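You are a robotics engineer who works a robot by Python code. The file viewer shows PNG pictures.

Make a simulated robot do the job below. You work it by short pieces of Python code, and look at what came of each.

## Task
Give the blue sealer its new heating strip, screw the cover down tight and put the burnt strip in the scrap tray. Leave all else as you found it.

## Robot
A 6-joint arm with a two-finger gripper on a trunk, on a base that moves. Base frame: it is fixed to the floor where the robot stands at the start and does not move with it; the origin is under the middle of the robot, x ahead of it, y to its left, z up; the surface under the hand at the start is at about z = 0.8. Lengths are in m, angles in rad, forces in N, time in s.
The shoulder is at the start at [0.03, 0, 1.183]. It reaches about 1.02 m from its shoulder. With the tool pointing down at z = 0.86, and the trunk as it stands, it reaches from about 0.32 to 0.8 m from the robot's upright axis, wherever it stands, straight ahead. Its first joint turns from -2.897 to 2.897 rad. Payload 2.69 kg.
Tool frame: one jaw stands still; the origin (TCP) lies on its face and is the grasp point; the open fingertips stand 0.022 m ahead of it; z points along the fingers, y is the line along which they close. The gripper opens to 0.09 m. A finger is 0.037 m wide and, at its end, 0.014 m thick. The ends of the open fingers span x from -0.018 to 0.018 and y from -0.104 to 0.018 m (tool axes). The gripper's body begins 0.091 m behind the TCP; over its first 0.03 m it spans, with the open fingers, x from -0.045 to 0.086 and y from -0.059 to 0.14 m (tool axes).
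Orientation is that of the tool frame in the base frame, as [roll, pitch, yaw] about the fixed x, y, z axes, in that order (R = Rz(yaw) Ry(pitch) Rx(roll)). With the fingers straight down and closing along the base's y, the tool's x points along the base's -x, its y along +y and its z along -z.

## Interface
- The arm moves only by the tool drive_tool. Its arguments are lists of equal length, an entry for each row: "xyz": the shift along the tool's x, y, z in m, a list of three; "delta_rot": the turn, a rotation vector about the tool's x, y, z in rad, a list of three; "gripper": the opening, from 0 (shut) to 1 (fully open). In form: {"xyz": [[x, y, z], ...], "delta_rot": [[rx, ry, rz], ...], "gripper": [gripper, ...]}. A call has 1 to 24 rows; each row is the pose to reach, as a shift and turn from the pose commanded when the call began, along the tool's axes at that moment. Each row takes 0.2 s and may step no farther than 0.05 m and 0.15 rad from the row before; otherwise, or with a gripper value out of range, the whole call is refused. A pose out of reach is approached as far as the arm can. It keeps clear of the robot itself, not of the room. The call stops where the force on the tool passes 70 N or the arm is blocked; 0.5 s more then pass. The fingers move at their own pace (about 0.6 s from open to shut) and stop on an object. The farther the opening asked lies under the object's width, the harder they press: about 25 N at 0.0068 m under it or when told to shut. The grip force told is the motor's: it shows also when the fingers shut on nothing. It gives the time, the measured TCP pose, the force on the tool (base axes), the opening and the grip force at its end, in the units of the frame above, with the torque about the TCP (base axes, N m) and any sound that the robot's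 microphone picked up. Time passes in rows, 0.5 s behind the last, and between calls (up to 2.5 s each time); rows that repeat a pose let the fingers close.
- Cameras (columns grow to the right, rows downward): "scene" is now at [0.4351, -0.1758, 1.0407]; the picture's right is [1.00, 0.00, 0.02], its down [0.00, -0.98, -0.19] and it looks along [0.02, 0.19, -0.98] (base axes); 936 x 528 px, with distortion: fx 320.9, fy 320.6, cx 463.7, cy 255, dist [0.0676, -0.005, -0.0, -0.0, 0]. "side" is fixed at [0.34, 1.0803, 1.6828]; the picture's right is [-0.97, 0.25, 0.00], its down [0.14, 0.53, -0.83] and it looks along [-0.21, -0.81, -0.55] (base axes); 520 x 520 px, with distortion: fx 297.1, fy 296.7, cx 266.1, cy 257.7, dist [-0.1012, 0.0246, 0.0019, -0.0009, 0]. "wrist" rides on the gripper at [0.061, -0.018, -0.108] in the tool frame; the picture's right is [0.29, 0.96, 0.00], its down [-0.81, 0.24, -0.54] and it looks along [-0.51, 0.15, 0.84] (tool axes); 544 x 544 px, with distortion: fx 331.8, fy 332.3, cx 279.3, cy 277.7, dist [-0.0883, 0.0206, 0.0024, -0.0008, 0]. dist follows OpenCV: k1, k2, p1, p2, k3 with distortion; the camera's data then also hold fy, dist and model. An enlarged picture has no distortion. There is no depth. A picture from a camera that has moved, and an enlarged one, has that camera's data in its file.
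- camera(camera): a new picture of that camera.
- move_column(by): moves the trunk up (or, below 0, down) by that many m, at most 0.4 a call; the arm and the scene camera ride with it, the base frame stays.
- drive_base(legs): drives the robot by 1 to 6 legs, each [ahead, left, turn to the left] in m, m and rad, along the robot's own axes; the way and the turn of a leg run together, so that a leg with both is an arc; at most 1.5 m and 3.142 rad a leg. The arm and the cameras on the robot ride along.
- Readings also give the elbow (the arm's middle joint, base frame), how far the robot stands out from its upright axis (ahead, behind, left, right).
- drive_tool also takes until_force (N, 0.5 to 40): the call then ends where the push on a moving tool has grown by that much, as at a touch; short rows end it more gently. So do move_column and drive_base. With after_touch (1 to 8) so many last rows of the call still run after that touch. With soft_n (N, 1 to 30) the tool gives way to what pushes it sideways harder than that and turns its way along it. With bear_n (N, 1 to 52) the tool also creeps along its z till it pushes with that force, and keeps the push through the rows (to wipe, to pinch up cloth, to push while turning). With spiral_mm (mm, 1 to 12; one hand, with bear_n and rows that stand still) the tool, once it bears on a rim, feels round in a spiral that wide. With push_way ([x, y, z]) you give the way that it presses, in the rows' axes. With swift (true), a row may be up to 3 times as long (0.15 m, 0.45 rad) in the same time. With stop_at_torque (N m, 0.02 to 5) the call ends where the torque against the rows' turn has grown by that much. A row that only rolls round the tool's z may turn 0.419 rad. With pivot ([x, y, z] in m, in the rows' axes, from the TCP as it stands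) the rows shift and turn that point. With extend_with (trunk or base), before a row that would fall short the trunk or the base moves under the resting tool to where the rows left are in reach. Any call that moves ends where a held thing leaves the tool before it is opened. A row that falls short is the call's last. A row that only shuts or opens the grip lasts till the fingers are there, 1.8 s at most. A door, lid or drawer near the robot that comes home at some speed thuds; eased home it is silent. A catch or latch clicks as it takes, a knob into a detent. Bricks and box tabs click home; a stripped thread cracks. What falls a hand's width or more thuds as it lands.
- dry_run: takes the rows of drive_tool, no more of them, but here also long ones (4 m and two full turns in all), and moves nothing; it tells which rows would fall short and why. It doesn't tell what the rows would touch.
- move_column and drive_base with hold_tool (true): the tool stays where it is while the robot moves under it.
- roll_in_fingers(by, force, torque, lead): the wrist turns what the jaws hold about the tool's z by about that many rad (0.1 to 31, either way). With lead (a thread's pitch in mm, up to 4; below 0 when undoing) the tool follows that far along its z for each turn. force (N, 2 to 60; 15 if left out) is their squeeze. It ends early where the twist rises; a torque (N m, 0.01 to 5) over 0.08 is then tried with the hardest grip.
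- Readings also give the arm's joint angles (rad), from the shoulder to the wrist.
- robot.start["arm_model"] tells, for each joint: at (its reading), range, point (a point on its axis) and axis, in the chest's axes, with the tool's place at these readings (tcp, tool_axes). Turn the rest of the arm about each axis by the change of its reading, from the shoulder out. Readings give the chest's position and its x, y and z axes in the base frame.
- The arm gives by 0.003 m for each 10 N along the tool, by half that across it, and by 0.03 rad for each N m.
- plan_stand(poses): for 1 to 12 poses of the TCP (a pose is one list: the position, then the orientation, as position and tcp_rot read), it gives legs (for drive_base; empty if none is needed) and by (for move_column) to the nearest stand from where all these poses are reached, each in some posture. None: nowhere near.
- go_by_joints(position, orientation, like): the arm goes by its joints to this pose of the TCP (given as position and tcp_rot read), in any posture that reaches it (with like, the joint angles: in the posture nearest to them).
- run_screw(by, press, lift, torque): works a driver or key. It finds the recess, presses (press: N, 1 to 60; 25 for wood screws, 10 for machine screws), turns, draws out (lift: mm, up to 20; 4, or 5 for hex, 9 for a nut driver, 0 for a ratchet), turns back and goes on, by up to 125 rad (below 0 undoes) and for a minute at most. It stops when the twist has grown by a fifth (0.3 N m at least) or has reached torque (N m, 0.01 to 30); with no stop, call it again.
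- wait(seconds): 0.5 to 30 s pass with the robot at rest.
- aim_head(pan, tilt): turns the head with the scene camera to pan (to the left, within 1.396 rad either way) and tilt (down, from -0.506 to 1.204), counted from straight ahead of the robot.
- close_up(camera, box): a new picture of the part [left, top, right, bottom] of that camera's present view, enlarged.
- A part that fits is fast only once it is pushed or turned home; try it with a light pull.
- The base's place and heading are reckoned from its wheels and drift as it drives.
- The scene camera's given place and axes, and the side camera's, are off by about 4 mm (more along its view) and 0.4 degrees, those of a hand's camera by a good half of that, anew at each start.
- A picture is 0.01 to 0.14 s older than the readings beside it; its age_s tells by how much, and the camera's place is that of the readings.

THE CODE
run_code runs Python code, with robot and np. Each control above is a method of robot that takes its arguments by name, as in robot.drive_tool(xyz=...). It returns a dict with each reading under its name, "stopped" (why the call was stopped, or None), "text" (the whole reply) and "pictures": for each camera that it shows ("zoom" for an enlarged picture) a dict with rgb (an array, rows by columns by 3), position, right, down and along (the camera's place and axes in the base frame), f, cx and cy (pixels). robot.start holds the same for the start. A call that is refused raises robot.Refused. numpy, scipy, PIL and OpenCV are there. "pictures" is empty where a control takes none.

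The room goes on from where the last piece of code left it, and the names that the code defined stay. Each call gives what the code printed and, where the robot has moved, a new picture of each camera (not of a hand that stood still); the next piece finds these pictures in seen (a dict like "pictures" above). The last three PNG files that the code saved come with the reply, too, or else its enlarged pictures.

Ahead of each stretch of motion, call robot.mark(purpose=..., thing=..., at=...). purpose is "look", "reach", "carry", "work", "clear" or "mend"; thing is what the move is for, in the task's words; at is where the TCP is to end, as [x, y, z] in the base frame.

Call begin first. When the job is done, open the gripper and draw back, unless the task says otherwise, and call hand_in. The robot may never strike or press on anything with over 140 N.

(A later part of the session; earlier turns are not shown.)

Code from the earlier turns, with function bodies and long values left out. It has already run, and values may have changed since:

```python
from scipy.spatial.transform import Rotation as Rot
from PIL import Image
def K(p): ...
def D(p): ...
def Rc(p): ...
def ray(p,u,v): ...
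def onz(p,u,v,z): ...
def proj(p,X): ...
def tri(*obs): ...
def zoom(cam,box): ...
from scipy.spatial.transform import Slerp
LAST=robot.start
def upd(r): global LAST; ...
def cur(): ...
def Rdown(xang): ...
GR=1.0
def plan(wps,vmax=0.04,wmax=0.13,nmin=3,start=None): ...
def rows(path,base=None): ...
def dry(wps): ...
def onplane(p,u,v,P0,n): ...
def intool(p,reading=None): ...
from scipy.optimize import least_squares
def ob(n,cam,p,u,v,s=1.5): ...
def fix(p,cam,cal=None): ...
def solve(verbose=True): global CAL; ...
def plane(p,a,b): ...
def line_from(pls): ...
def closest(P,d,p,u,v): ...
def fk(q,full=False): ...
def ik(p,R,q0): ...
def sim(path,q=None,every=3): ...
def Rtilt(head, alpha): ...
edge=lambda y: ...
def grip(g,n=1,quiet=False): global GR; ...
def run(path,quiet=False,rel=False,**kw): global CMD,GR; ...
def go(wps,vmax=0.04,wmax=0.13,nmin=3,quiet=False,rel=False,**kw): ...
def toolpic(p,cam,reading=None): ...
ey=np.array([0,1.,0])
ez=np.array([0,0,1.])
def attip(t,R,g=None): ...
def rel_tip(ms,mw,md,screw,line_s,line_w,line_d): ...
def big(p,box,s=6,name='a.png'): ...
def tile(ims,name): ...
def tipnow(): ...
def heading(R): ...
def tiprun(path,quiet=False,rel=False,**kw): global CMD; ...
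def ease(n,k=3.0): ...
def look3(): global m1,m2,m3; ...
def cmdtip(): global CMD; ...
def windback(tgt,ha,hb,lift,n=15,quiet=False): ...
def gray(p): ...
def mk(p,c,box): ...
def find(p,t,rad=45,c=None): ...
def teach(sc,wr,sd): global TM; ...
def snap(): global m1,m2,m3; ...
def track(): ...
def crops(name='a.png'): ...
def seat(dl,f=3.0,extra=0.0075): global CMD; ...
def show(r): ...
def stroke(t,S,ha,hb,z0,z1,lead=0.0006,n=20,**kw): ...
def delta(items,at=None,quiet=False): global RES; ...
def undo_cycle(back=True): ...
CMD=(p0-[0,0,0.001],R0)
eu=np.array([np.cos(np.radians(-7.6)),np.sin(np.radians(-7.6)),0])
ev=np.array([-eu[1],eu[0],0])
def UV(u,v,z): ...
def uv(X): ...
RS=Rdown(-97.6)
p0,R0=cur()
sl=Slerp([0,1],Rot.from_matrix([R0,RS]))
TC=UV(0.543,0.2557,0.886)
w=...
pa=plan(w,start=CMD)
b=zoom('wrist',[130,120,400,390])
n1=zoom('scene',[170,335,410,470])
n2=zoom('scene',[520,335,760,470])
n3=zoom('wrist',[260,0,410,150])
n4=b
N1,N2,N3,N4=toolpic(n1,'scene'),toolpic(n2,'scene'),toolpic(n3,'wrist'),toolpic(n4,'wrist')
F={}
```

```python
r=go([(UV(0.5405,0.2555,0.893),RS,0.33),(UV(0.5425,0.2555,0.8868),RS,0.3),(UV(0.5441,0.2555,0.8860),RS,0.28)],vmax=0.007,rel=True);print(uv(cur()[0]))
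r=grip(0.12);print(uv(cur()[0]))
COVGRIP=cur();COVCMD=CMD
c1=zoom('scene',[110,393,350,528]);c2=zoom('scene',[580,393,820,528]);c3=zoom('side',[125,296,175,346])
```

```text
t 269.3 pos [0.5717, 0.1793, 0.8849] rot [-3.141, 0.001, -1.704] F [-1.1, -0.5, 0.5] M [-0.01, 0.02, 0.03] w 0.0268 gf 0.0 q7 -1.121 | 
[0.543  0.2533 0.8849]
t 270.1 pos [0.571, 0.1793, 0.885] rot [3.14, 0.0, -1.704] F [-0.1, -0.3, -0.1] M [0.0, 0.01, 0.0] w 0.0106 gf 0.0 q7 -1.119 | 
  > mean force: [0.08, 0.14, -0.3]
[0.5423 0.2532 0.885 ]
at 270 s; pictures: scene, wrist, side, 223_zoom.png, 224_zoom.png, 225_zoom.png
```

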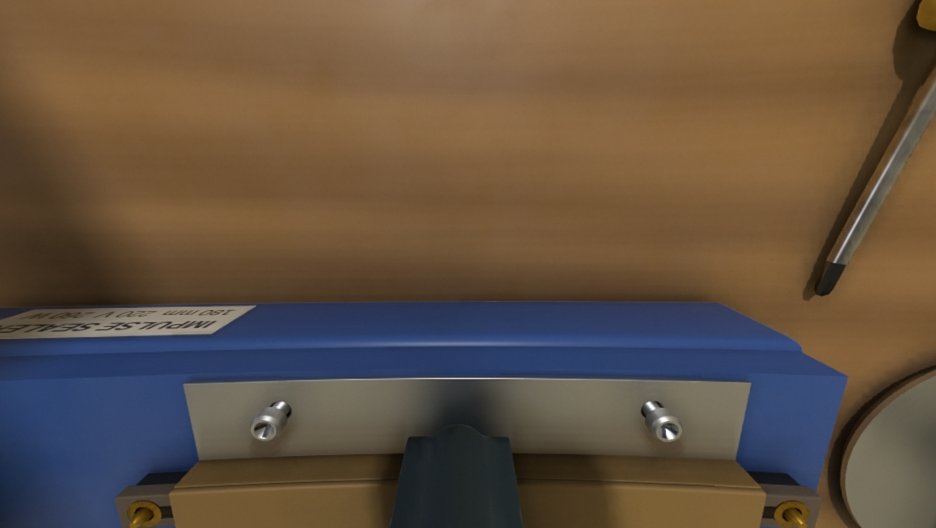

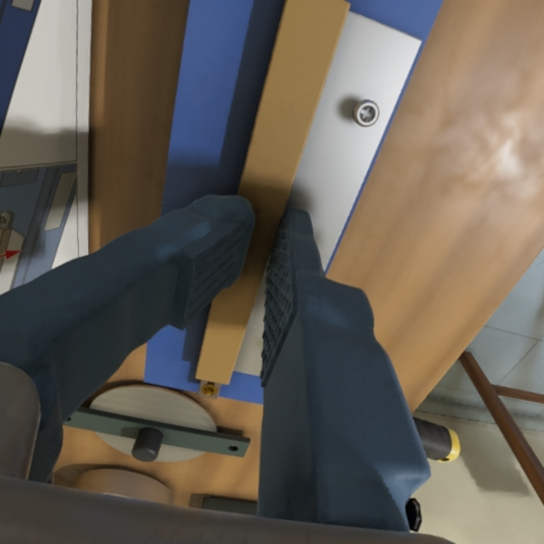

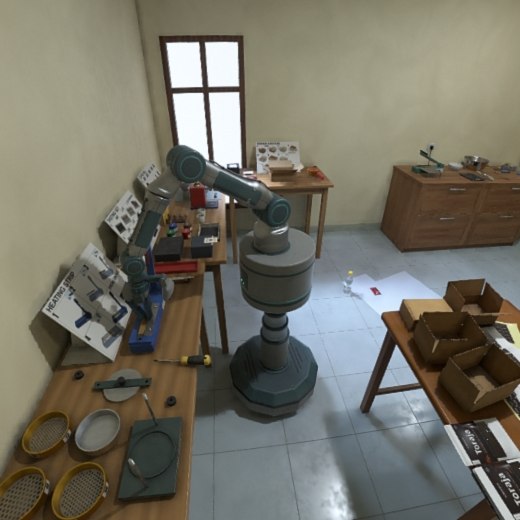

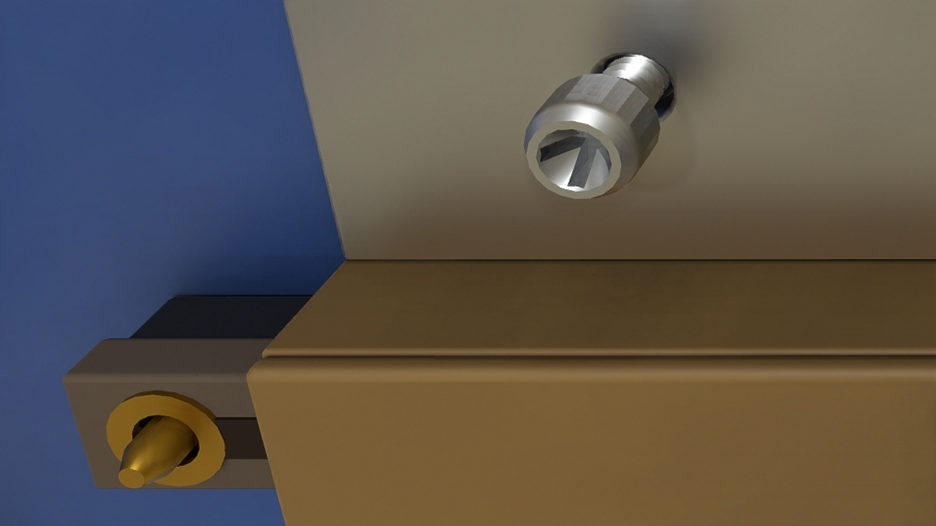

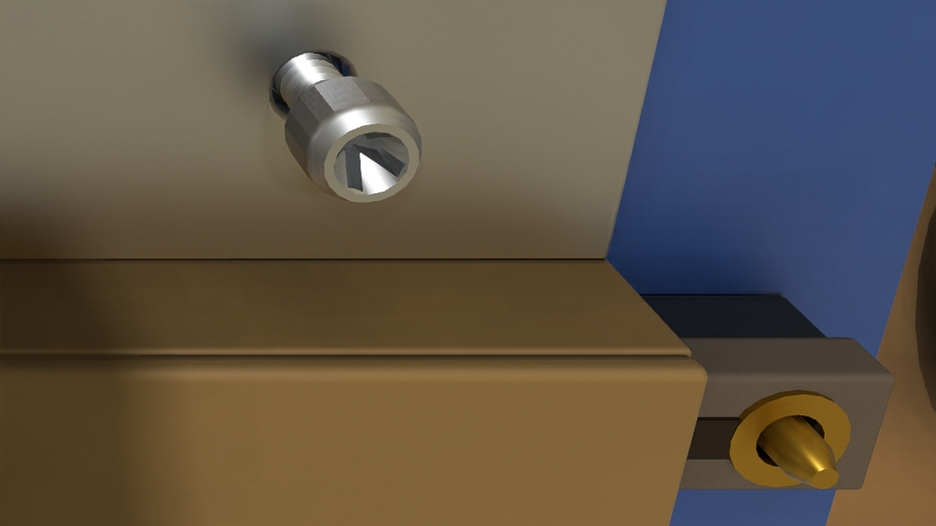

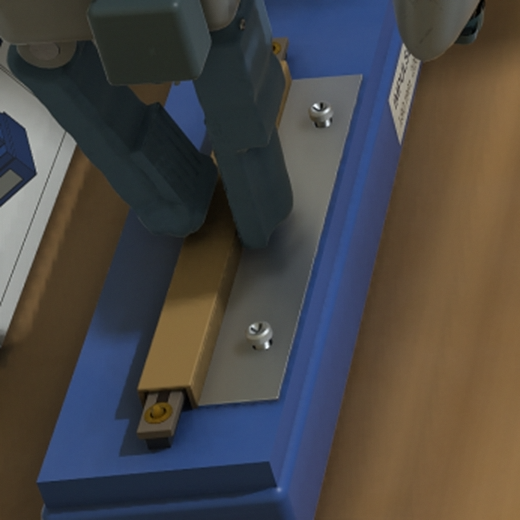

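```python
P7=dict(seen);RD7=LAST
g1=zoom('wrist',[165,180,335,350]);g2=zoom('side',[130,298,160,328]);g3=zoom('scene',[385,410,535,495])
```

```text
at 270 s; pictures: 227_zoom.png, 228_zoom.png, 229_zoom.png
```

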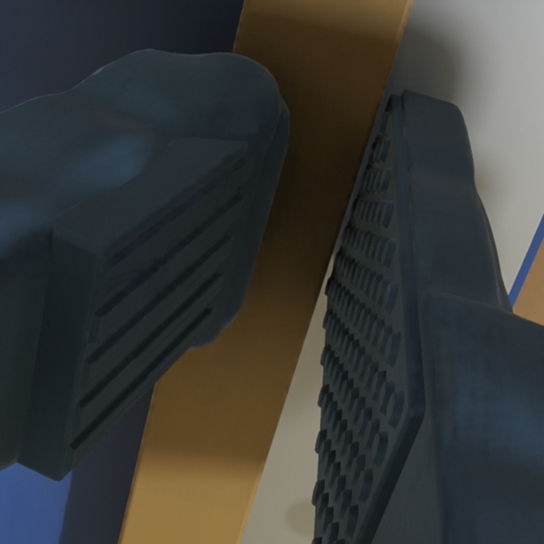

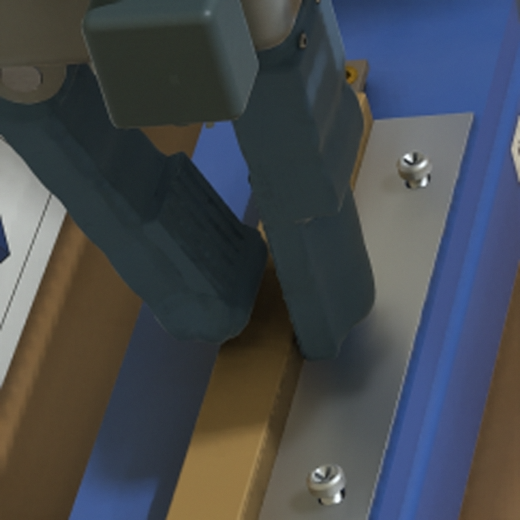

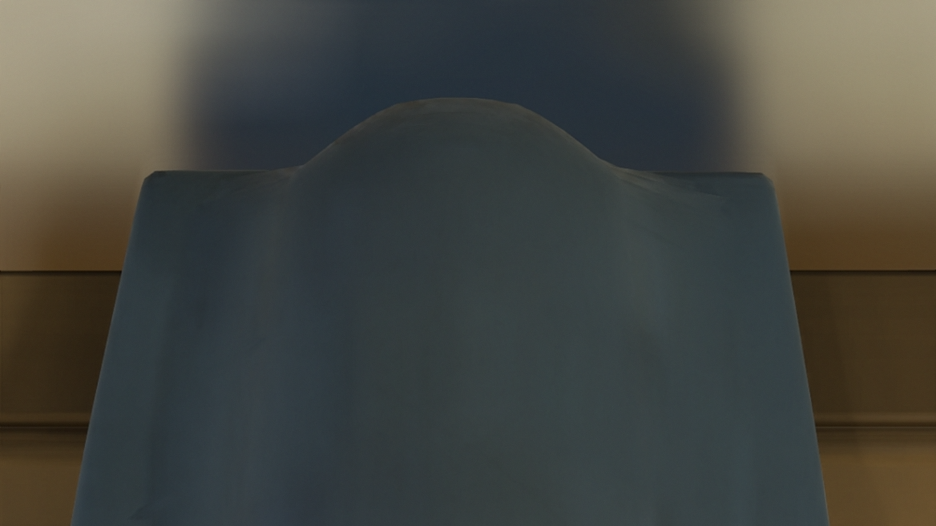

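```python
G1_=toolpic(g1,'wrist');G2_=toolpic(g2,'side');G3_=toolpic(g3,'scene');ex=np.array([1.,0,0])
def sym(p,a,b):
    f=lambda h:(onplane(p,*a,[h[0],0,0],ex)-onplane(p,*b,[-h[0],0,0],ex))[1:]
    h=least_squares(f,[0.015]).x[0];return onplane(p,*a,[h,0,0],ex),f([h])
print('mov pad rear .0106',sym(G1_,(100,250),(64,480)));print('mov pad rear .0316',sym(N4,(55,252),(41,389)))
print('fix pad rear',sym(N4,(331,385),(268,543)))
print('fix tip outer corner',tri((G1_,457,106),(G3_,147,175)))
for h in (0.0135,):
    print('mov pad front',onplane(G1_,248,143,[h,0,0],ex),onplane(N4,133,175,[h,0,0],ex))
print('fix tip inner',onplane(G1_,391,96,[.017,0,0],ex),onplane(G1_,404,91,[.017,0,0],ex),onplane(G1_,457,106,[.017,0,0],ex))
for uv_ in [(289,118),(275,75),(235,52),(145,49)]: print('mov end',uv_,onplane(G1_,*uv_,[.017,0,0],ex),onplane(G1_,*uv_,[.012,0,0],ex))
print('side view, near face x=-0.017')
for uv_ in [(304,358),(335,357),(250,318),(238,335),(222,342),(165,338),(145,322),(160,220),(20,79)]: print(uv_,onplane(G2_,*uv_,[-.017,0,0],ex))
print('hood in side view at x=-0.017:')
for y,z in [(-0.002,.0122),(-0.020,.0122),(-0.002,.0229),(-0.020,0.0244)]: print((y,z),proj(G2_,[-.017,y,z]),proj(G2_,[-.06,y,z]))
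```

```text
mov pad rear .0106 (array([ 0.013 , -0.0274, -0.033 ]), array([-0.0007, -0.0001]))
mov pad rear .0316 (array([ 0.0126, -0.0389, -0.028 ]), array([-0.0002, -0.    ]))
fix pad rear (array([ 0.0151, -0.0006, -0.0466]), array([-0.0004,  0.0001]))
fix tip outer corner (array([0.0169, 0.008 , 0.0185]), [0.0014, 0.0014])
mov pad front [ 0.0135 -0.0174 -0.0053] [ 0.0135 -0.0348  0.0031]
fix tip inner [ 0.017  -0.0021  0.0112] [ 0.017  -0.0003  0.0143] [0.017  0.0066 0.0144]
mov end (289, 118) [ 0.017  -0.0139 -0.0041] [ 0.012  -0.0133  0.0082]
mov end (275, 75) [ 0.017  -0.0162  0.0072] [ 0.012  -0.0159  0.0209]
mov end (235, 52) [ 0.017  -0.0213  0.0109] [ 0.012  -0.0215  0.025 ]
mov end (145, 49) [ 0.017  -0.0307  0.0038] [ 0.012  -0.0321  0.0171]
side view, near face x=-0.017
(304, 358) [-0.017   0.0021  0.0155]
(335, 357) [-0.017   0.01    0.0161]
(250, 318) [-0.017  -0.0084 -0.0007]
(238, 335) [-0.017  -0.0128  0.0051]
(222, 342) [-0.017  -0.0174  0.0071]
(165, 338) [-0.017  -0.0314  0.0039]
(145, 322) [-0.017  -0.035  -0.0024]
(160, 220) [-0.017 -0.023 -0.038]
(20, 79) [-0.017  -0.0454 -0.0893]
hood in side view at x=-0.017:
(-0.002, 0.0122) [[285.6332 350.6255]] [[249.7277 469.9116]]
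(-0.02, 0.0122) [[216.2927 356.4483]] [[178.0248 476.133 ]]
(-0.002, 0.0229) [[294.4647 379.0318]] [[259.0458 498.6034]]
(-0.02, 0.0244) [[226.7891 388.8313]] [[189.1053 508.8392]]
at 270 s; pictures: none, as the robot has not moved
```

```python
robot.mark(purpose='mend',thing='cover, grip lower',at=(cur()[0]-[0,0,.005]).tolist())
r=grip(0.3,quiet=True)
p0,R0=CMD
r=run([(p0+eu*0.0008+[0,0,-z],R0,0.3) for z in np.arange(.0015,.0121,.0015)],until_force=2.5);print(uv(cur()[0]))
g1=zoom('wrist',[130,160,335,365]);g2=zoom('side',[130,298,160,328])
```

```text
t 272.1 pos [0.5729, 0.1775, 0.8822] rot [3.14, 0.008, -1.704] F [0.0, -0.1, 1.0] M [-0.03, -0.01, 0.01] w 0.0268 gf 0.0 q7 -1.134 | stopped in row 4: the force on the tool changed by as much as was asked; the commanded pose now lies on the ro
[0.5444 0.2517 0.8822]
at 272 s; pictures: scene, wrist, side, 232_zoom.png, 233_zoom.png
```

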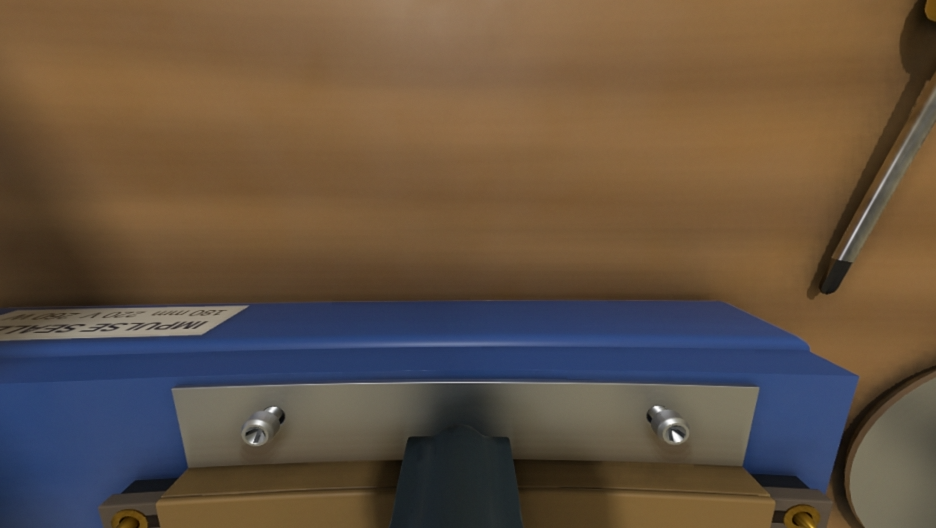

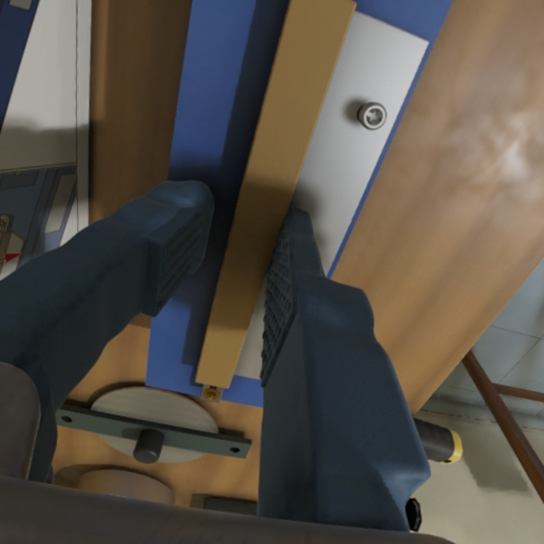

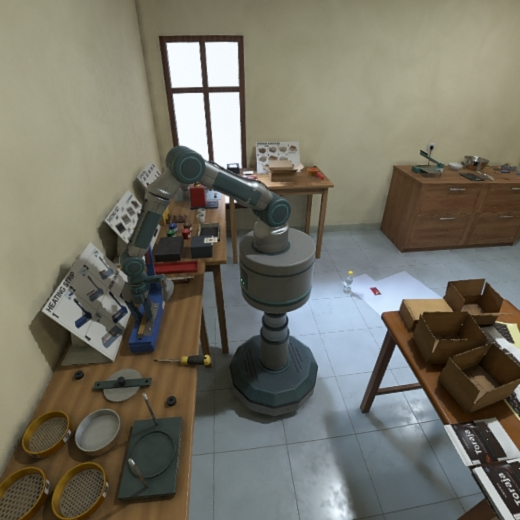

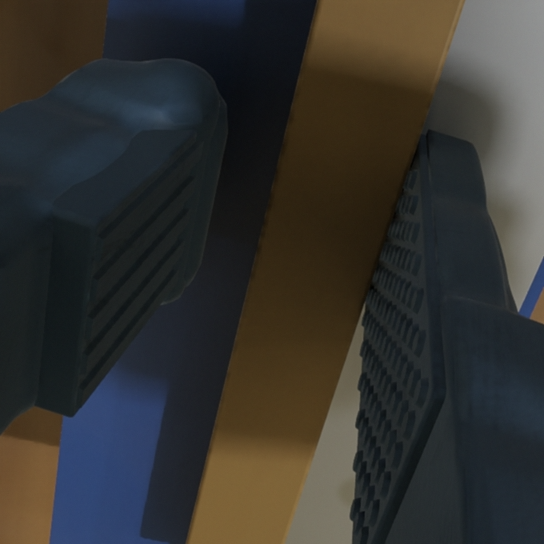

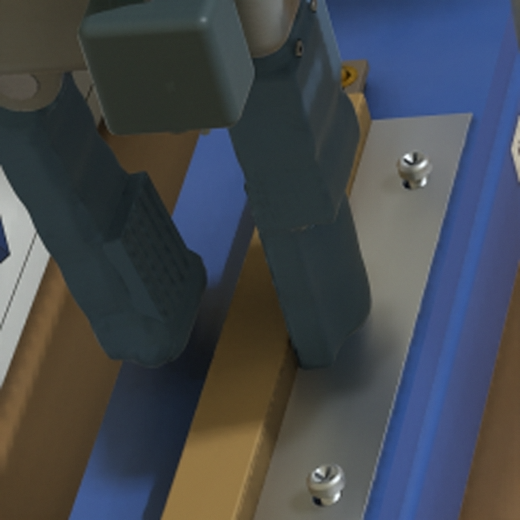

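```python
CMD=None
r=grip(0.11);print(uv(cur()[0]))
g1=zoom('wrist',[130,160,335,365]);g2=zoom('side',[125,296,175,346])
```

```text
t 272.9 pos [0.5718, 0.1781, 0.8817] rot [3.137, 0.006, -1.703] F [0.9, -0.7, 0.8] M [0.0, -0.03, 0.0] w 0.0096 gf 0.0 q7 -1.131 | 
  > mean force: [0.16, -0.1, 2.55]
[0.5432 0.2522 0.8817]
at 273 s; pictures: scene, wrist, side, 236_zoom.png, 237_zoom.png
```

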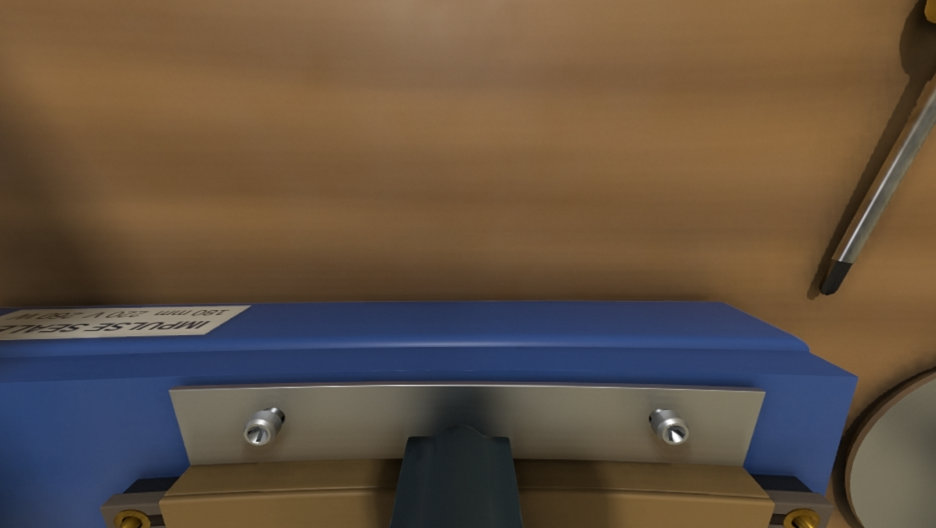

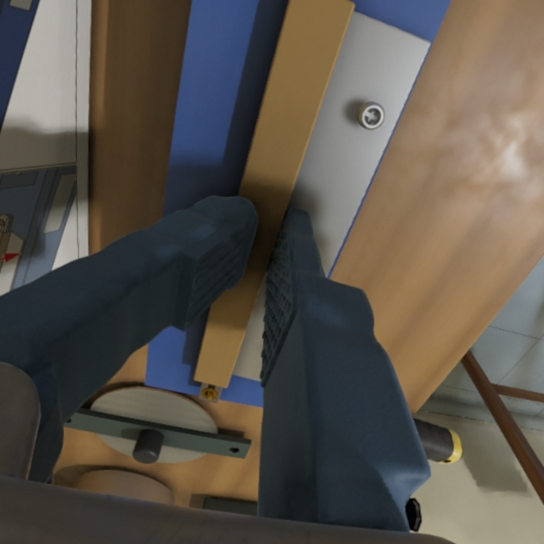

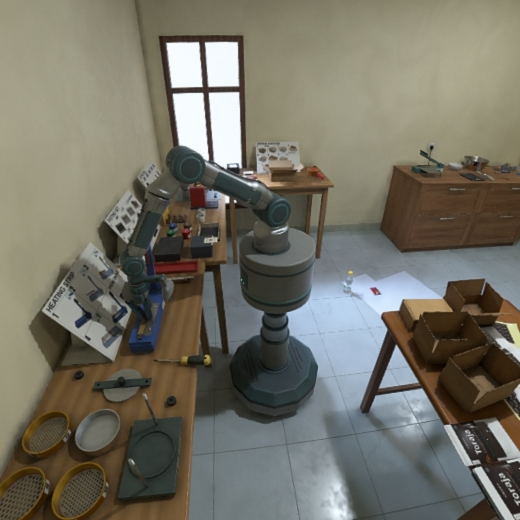

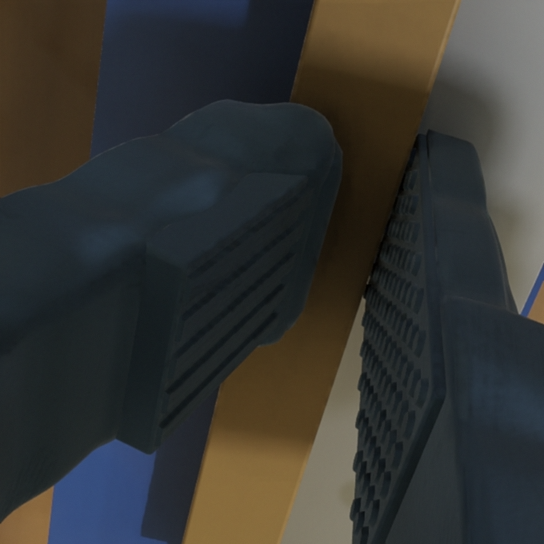

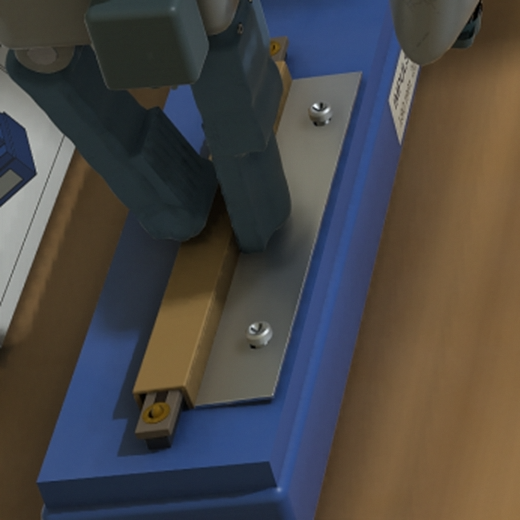

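```python
CT=np.array([0,0,0.020])
def Rlean(head,phi,pitch=0): return Rdown(head)@Rot.from_euler('y',pitch,degrees=True).as_matrix()@Rot.from_euler('x',-phi,degrees=True).as_matrix()
def atc(c,R,w=None): return (np.array(c,float)-R@CT,R,None if w is None else w/.09)
def cnow():
    p,R=cur();return uv(p+R@CT)
RC=Rlean(-97.6,16)
robot.mark(purpose='mend',thing='cover, grip with the hand leaning',at=atc(UV(0.5404,0.2545,0.8625),RC)[0].tolist())
r=grip(0.25,quiet=True);CMD=(cur()[0]-[0,0,.0005],cur()[1])
r=go([atc(UV(0.5415,0.2535,0.866),Rlean(-97.6,6),0.0225),atc(UV(0.5402,0.2545,0.867),RC,0.0225)],wmax=0.07,nmin=5);print(cnow())
g1=zoom('wrist',[130,160,335,365]);g2=zoom('side',[125,296,175,346])
```

```text
t 275.0 pos [0.5743, 0.1806, 0.8868] rot [2.861, 0.004, -1.704] F [0.2, 0.4, 0.2] M [0.01, 0.03, 0.0] w 0.0224 gf 0.0 q7 -1.258 | 
[0.5398 0.255  0.8676]
at 275 s; pictures: scene, wrist, side, 241_zoom.png, 242_zoom.png
```

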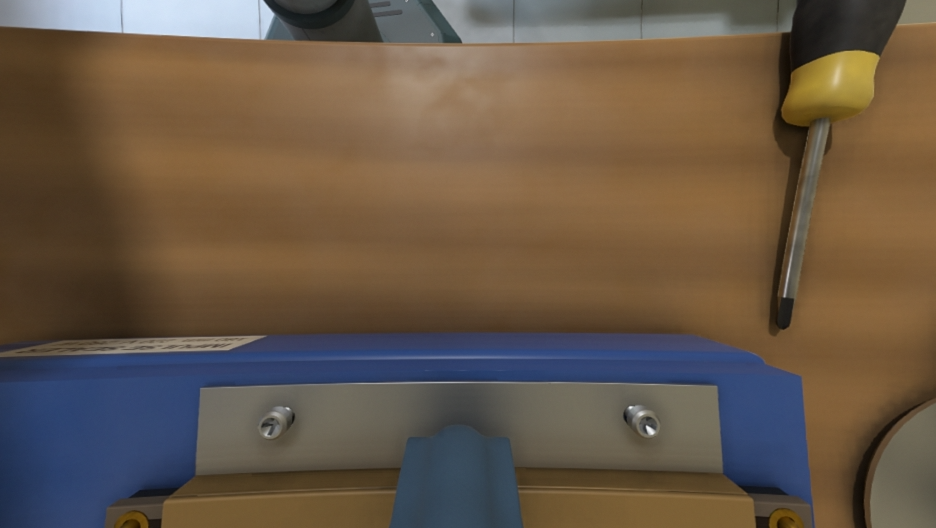

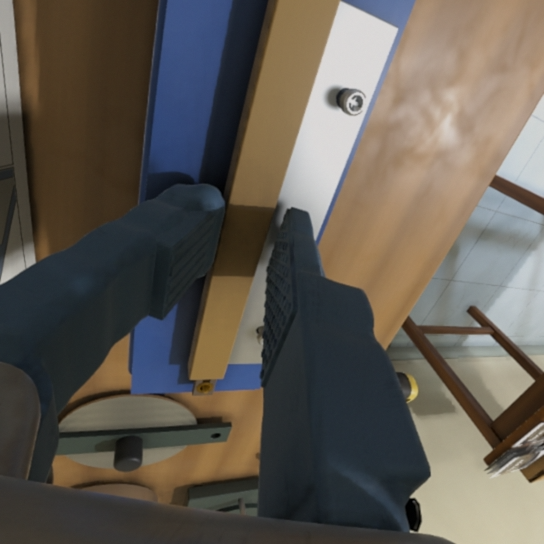

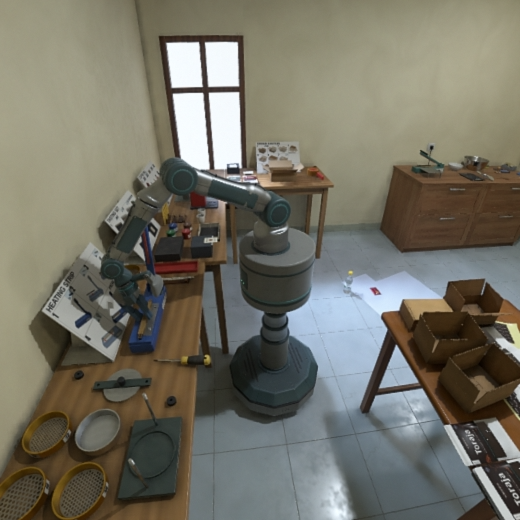

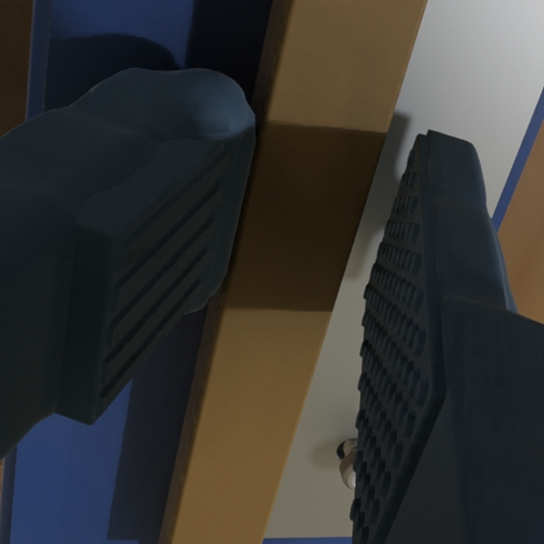

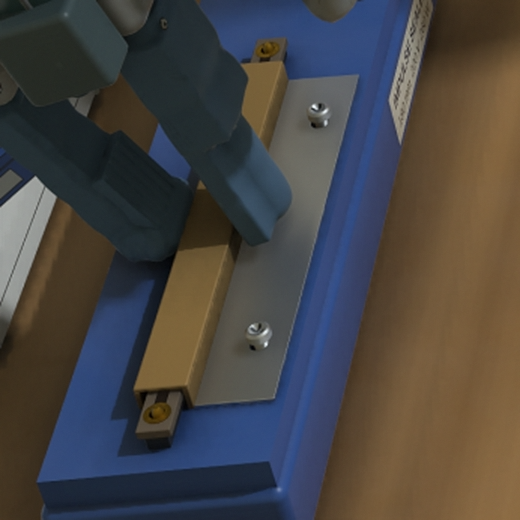

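```python
def down(dist,f=2.0,shift=(0,0,0),step=0.0015,w=None):
    global CMD
    if CMD is None: CMD=cur()
    p0,R0=CMD;sh=np.array(shift,float);g=GR if w is None else w/.09
    r=run([(p0+sh*min(1,(i+1)/2)+[0,0,-z],R0,g) for i,z in enumerate(np.arange(step,dist+1e-6,step))],until_force=f)
    if r['stopped']: CMD=(np.r_[(p0+sh)[:2],LAST['position'][2]],R0)
    return r
r=down(0.009,shift=eu*0.001);print(cnow())
r=grip(0.013/.09);print(cnow())
g1=zoom('wrist',[130,160,335,365]);g2=zoom('side',[125,296,175,346])
```

```text
t 276.7 pos [0.5755, 0.1805, 0.8828] rot [2.862, 0.002, -1.703] F [-0.6, -0.3, 0.9] M [-0.01, 0.0, 0.03] w 0.0224 gf 0.0 q7 -1.258 | stopped in row 6: the force on the tool changed by as much as was asked; the commanded pose now lies on the ro
[0.5411 0.2551 0.8636]
t 277.5 pos [0.5758, 0.1802, 0.8839] rot [2.858, 0.003, -1.703] F [-0.6, 0.6, 1.2] M [0.14, 0.05, 0.03] w 0.0178 gf 19.4 q7 -1.258 | 
  > mean force: [0.23, -0.25, 0.33]
[0.5413 0.2548 0.8647]
at 278 s; pictures: scene, wrist, side, 246_zoom.png, 247_zoom.png
```

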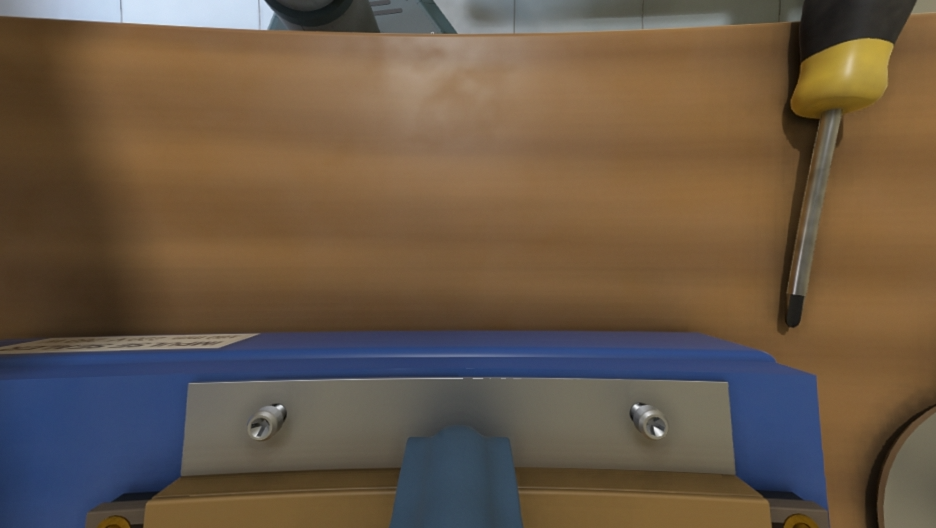

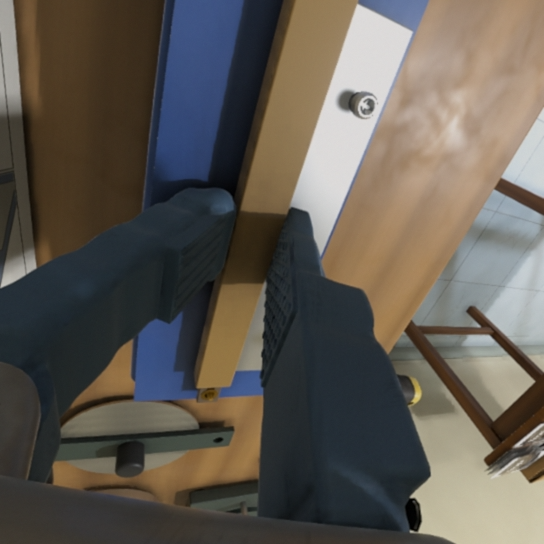

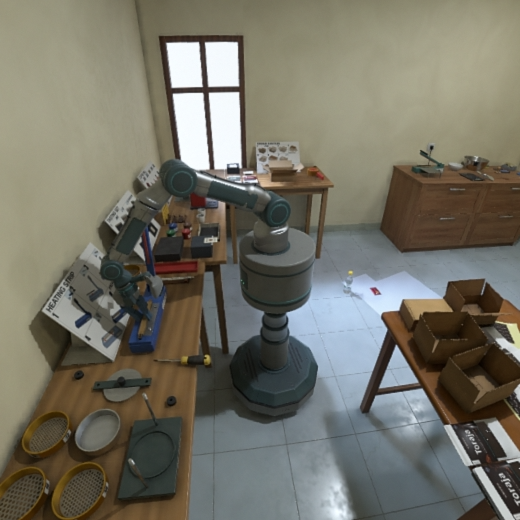

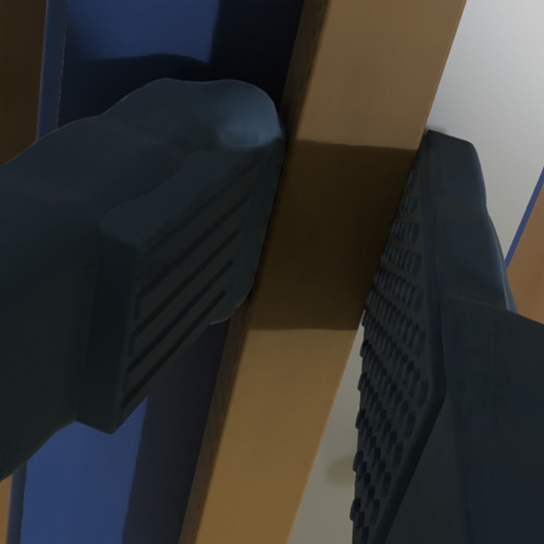

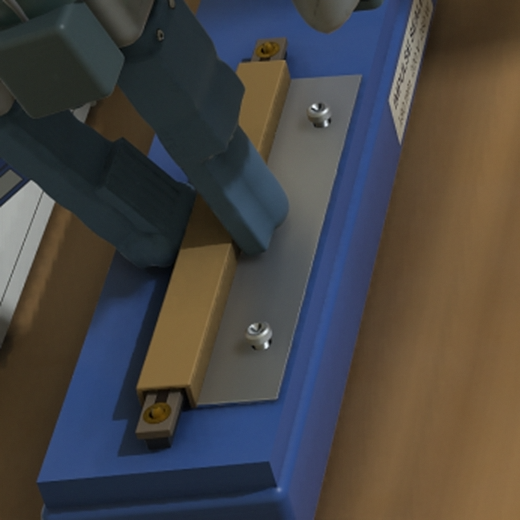

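```python
COVGRIP=cur();COVCMD=CMD;RD8=LAST
def covshots():
    return [zoom('scene',[70,375,340,528]),zoom('scene',[580,375,850,528]),zoom('wrist',[270,0,430,160]),zoom('wrist',[160,320,260,420]),zoom('side',[125,296,175,346])]
COVREF=covshots()
robot.mark(purpose='carry',thing='cover with its screws',at=atc(UV(0.413,-0.151,0.826),RC)[0].tolist())
p0,R0=CMD
r=run([(p0+[0,0,z],R0,GR) for z in (.0015,.0035,.006,.009,.012)],until_force=6);print(cnow())
a=zoom('scene',[70,375,340,528]);g1=zoom('wrist',[130,160,335,365]);g2=zoom('side',[125,296,175,346])
```

```text
t 278.9 pos [0.5742, 0.1819, 0.893] rot [2.86, 0.003, -1.703] F [0.2, 0.2, -0.7] M [0.0, -0.02, -0.02] w 0.0178 gf 19.5 q7 -1.255 | 
[0.5395 0.2563 0.8738]
at 279 s; pictures: scene, wrist, side, 255_zoom.png, 256_zoom.png, 257_zoom.png
```

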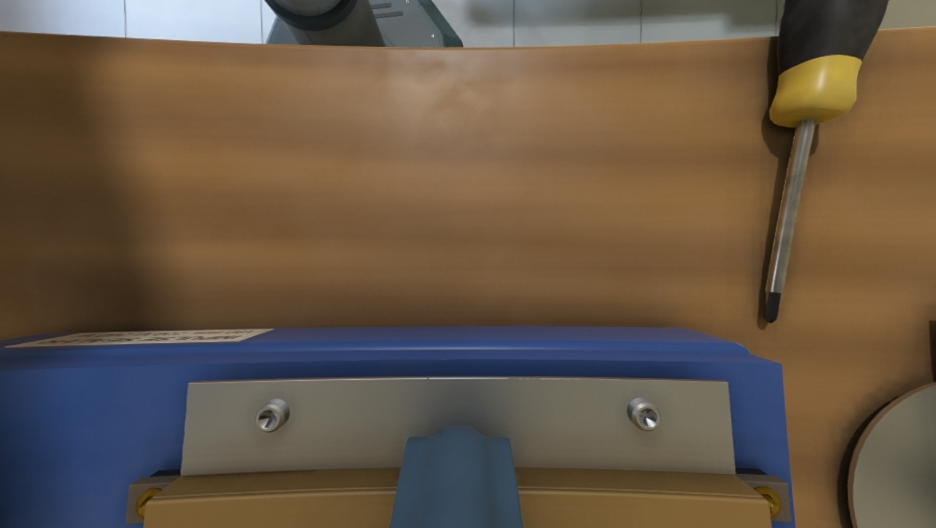

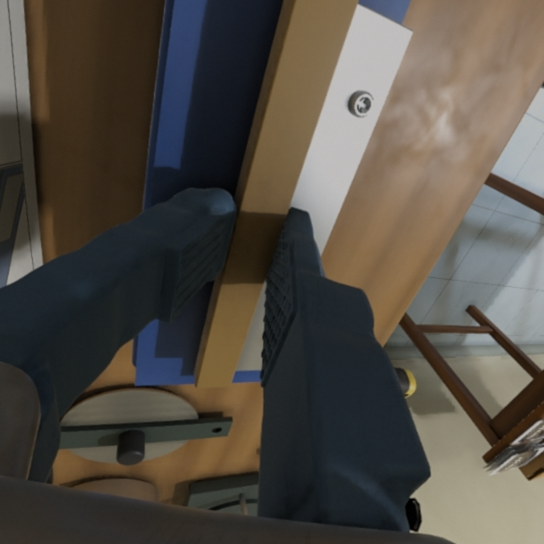

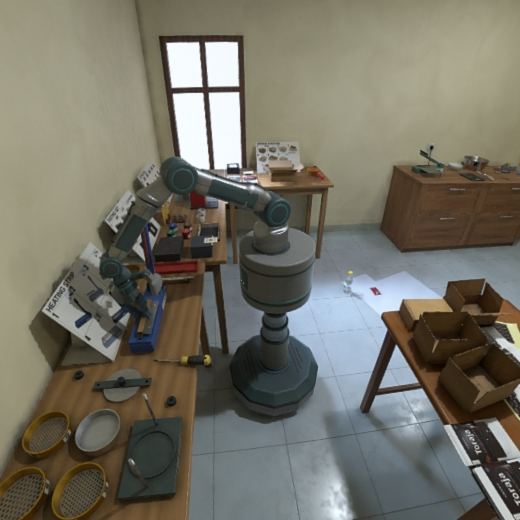

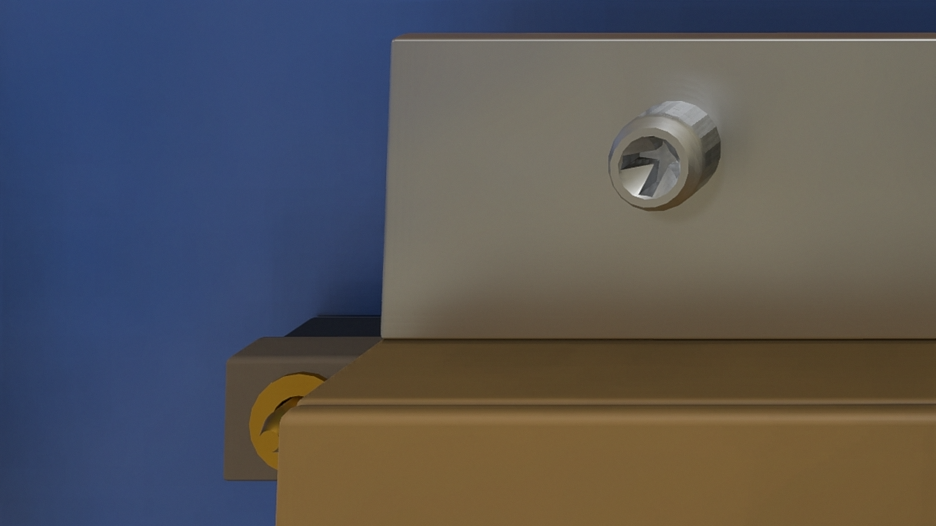

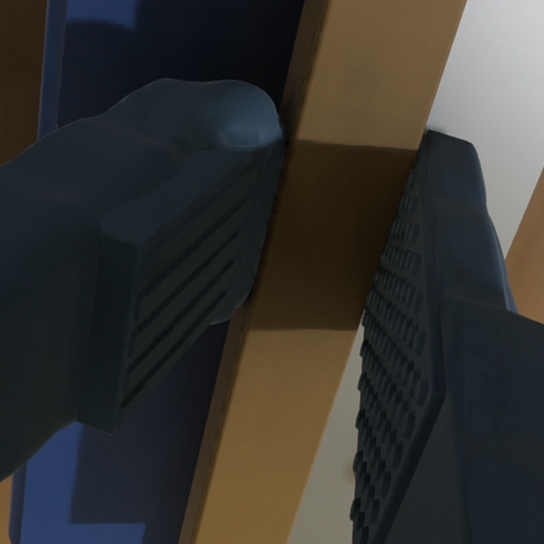

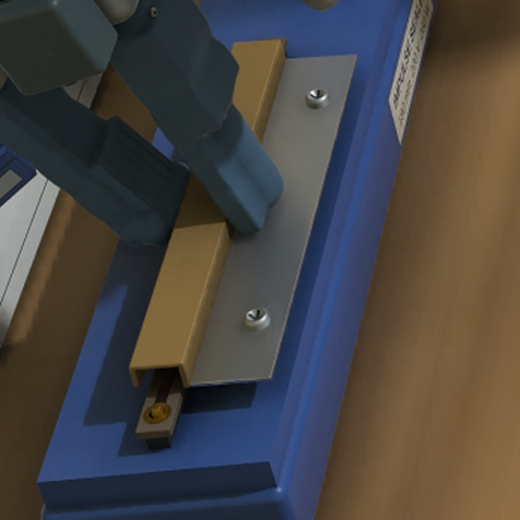

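```python
LEV=[UV(0.552,0.085,0.89),UV(0.552,-0.012,1.18)]
def segd(a,b,c,d):
    s=np.linspace(0,1,25);A=a+np.outer(s,b-a);B=c+np.outer(s,d-c);return np.linalg.norm(A[:,None]-B[None],axis=2).min()
def clearance(path,q=None):
    q=np.array(LAST['joint angles']) if q is None else q;best={};m=0
    for i,(p,R,g) in enumerate(path):
        q2=ik(p,R,q);m=max(m,np.abs(q2-q).max());q=q2;pts=fk(q,True)[2];T=lambda *x:p+R@np.array(x)
        parts=dict(forearm=(pts[4],pts[5],.05),wrist=(pts[5],T(0,0,-.15),.052),body=(T(0,-.035,-.1),T(0,-.035,-.13),.04),head=(T(.025,.1,-.12),T(-.025,.1,-.12),.045),neck=(T(0,0,-.17),T(0,.1,-.17),.025),cam=(T(.065,-.018,-.115),T(.065,-.018,-.12),.028),finger=(T(0,-.01,0),T(0,-.02,-.08),.04))
        for k,(a,b,rad) in parts.items(): best[k]=min(best.get(k,(9,0)),(round(float(segd(a,b,*LEV)-rad-0.018),3),i))
    print('lever clearance',best,'max dq',round(m,2),'q end',q.round(2));return q
w=[atc(UV(0.538,0.2555,0.895),RC),atc(UV(0.46,0.22,0.905),RC),atc(UV(0.40,0.12,0.895),RC),atc(UV(0.39,-0.02,0.88),RC),atc(UV(0.405,-0.12,0.868),RC),atc(UV(0.413,-0.144,0.85),RC)]
pa=plan(w,vmax=0.03,start=CMD);clearance(pa)
```

```text
lever clearance {'forearm': (0.025, 12), 'wrist': (0.023, 12), 'body': (0.03, 10), 'head': (0.14, 0), 'neck': (0.069, 11), 'cam': (0.051, 6), 'finger': (0.057, 9)} max dq 0.13 q end [ 0.45  0.79  0.    2.01 -0.15  0.61 -1.76]
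at 279 s; pictures: none, as the robot has not moved
```

```python
w=[atc(UV(0.538,0.2555,0.895),RC),atc(UV(0.46,0.22,0.905),RC),atc(UV(0.392,0.12,0.89),RC),atc(UV(0.383,-0.02,0.875),RC),atc(UV(0.402,-0.12,0.866),RC),atc(UV(0.413,-0.144,0.85),RC)]
pa=plan(w,vmax=0.03,start=CMD);clearance(pa)
r=run(pa);print(cnow())
a=zoom('side',[150,240,210,300]);b=zoom('side',[125,296,175,346])
```

```text
lever clearance {'forearm': (0.032, 12), 'wrist': (0.03, 12), 'body': (0.038, 10), 'head': (0.14, 0), 'neck': (0.076, 11), 'cam': (0.056, 6), 'finger': (0.064, 9)} max dq 0.13 q end [ 0.45  0.79  0.    2.01 -0.15  0.61 -1.76]
t 283.8 pos [0.3979, -0.1978, 0.8678] rot [2.86, 0.005, -1.703] F [0.7, 0.1, -1.5] M [-0.03, 0.02, 0.03] w 0.0178 gf 19.1 q7 -1.754 | 
[ 0.415  -0.1433  0.8486]
at 284 s; pictures: scene, wrist, side, 260_zoom.png, 261_zoom.png
```

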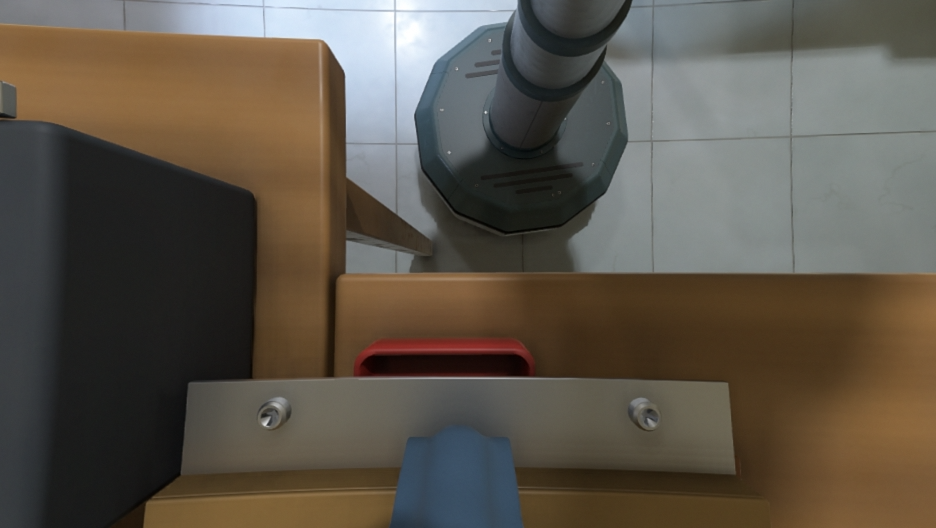

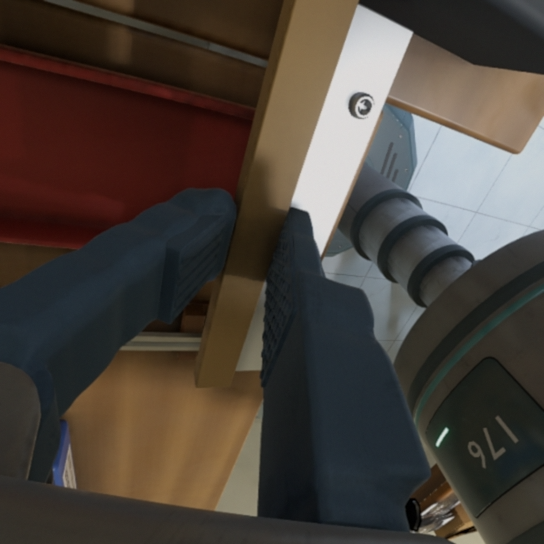

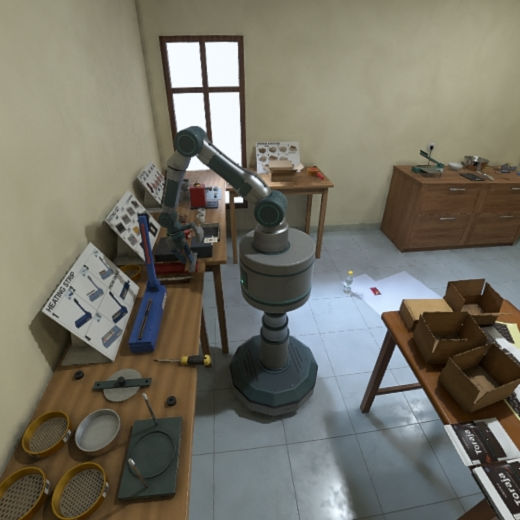

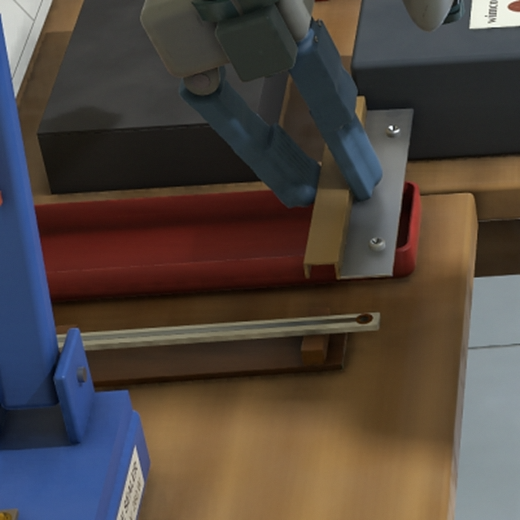

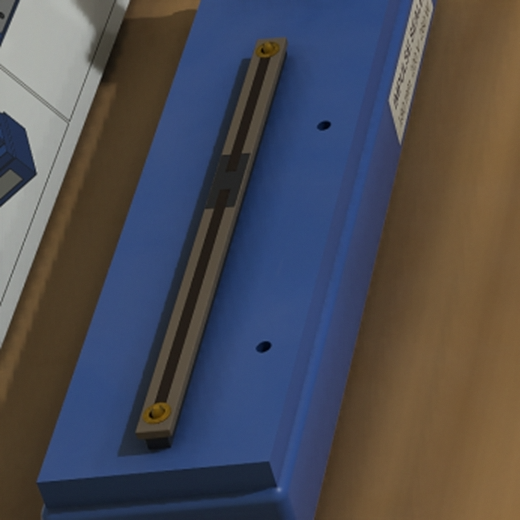

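```python
HOLESIDE=b
SS=fix(seen['scene'],'scene');W=fix(seen['wrist'],'wrist');zf=cnow()[2]-0.0015
for n,(p,u,v,z) in dict(box=(SS,257,200,.8),box2=(SS,253,375,.8),f1=(SS,188,382,zf),f2=(SS,728,382,zf),fi1=(SS,181,475,zf),trayL=(SS,355,372,.822),trayR=(SS,535,372,.822),trayE=(SS,445,351,.822),scr1=(SS,277,410,zf),scr2=(SS,641,410,zf),strip=(W,150,337,.822)).items(): print(n,uv(onz(p,u,v,z)))
```

```text
box [ 0.3195 -0.2443  0.8   ]
box2 [ 0.4032 -0.2436  0.8   ]
f1 [ 0.3896 -0.2344  0.8471]
f2 [ 0.3895 -0.0567  0.8471]
fi1 [ 0.4184 -0.2344  0.8471]
trayL [ 0.3957 -0.1891  0.822 ]
trayR [ 0.3958 -0.1141  0.822 ]
trayE [ 0.3874 -0.1518  0.822 ]
scr1 [ 0.3994 -0.206   0.8471]
scr2 [ 0.3994 -0.0847  0.8471]
strip [ 0.4595 -0.0561  0.822 ]
at 284 s; pictures: none, as the robot has not moved
```

```python
r=go([atc(UV(0.4130,-0.1480,0.838),RC),atc(UV(0.4128,-0.1483,0.832),RC)],vmax=0.008,rel=True,quiet=True);print(cnow())
r=down(0.015,f=1.8,step=0.002);print(cnow())
a=zoom('side',[150,240,210,300])
```

```text
[ 0.4109 -0.1492  0.8311]
t 286.2 pos [0.3941, -0.2024, 0.8464] rot [2.859, -0.002, -1.704] F [0.0, 0.3, -0.4] M [0.01, -0.01, -0.04] w 0.0178 gf 19.3 q7 -1.733 | stopped in row 4: the force on the tool changed by as much as was asked; the commanded pose now lies on the ro
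[ 0.4118 -0.1485  0.8272]
at 286 s; pictures: scene, wrist, side, 265_zoom.png
```

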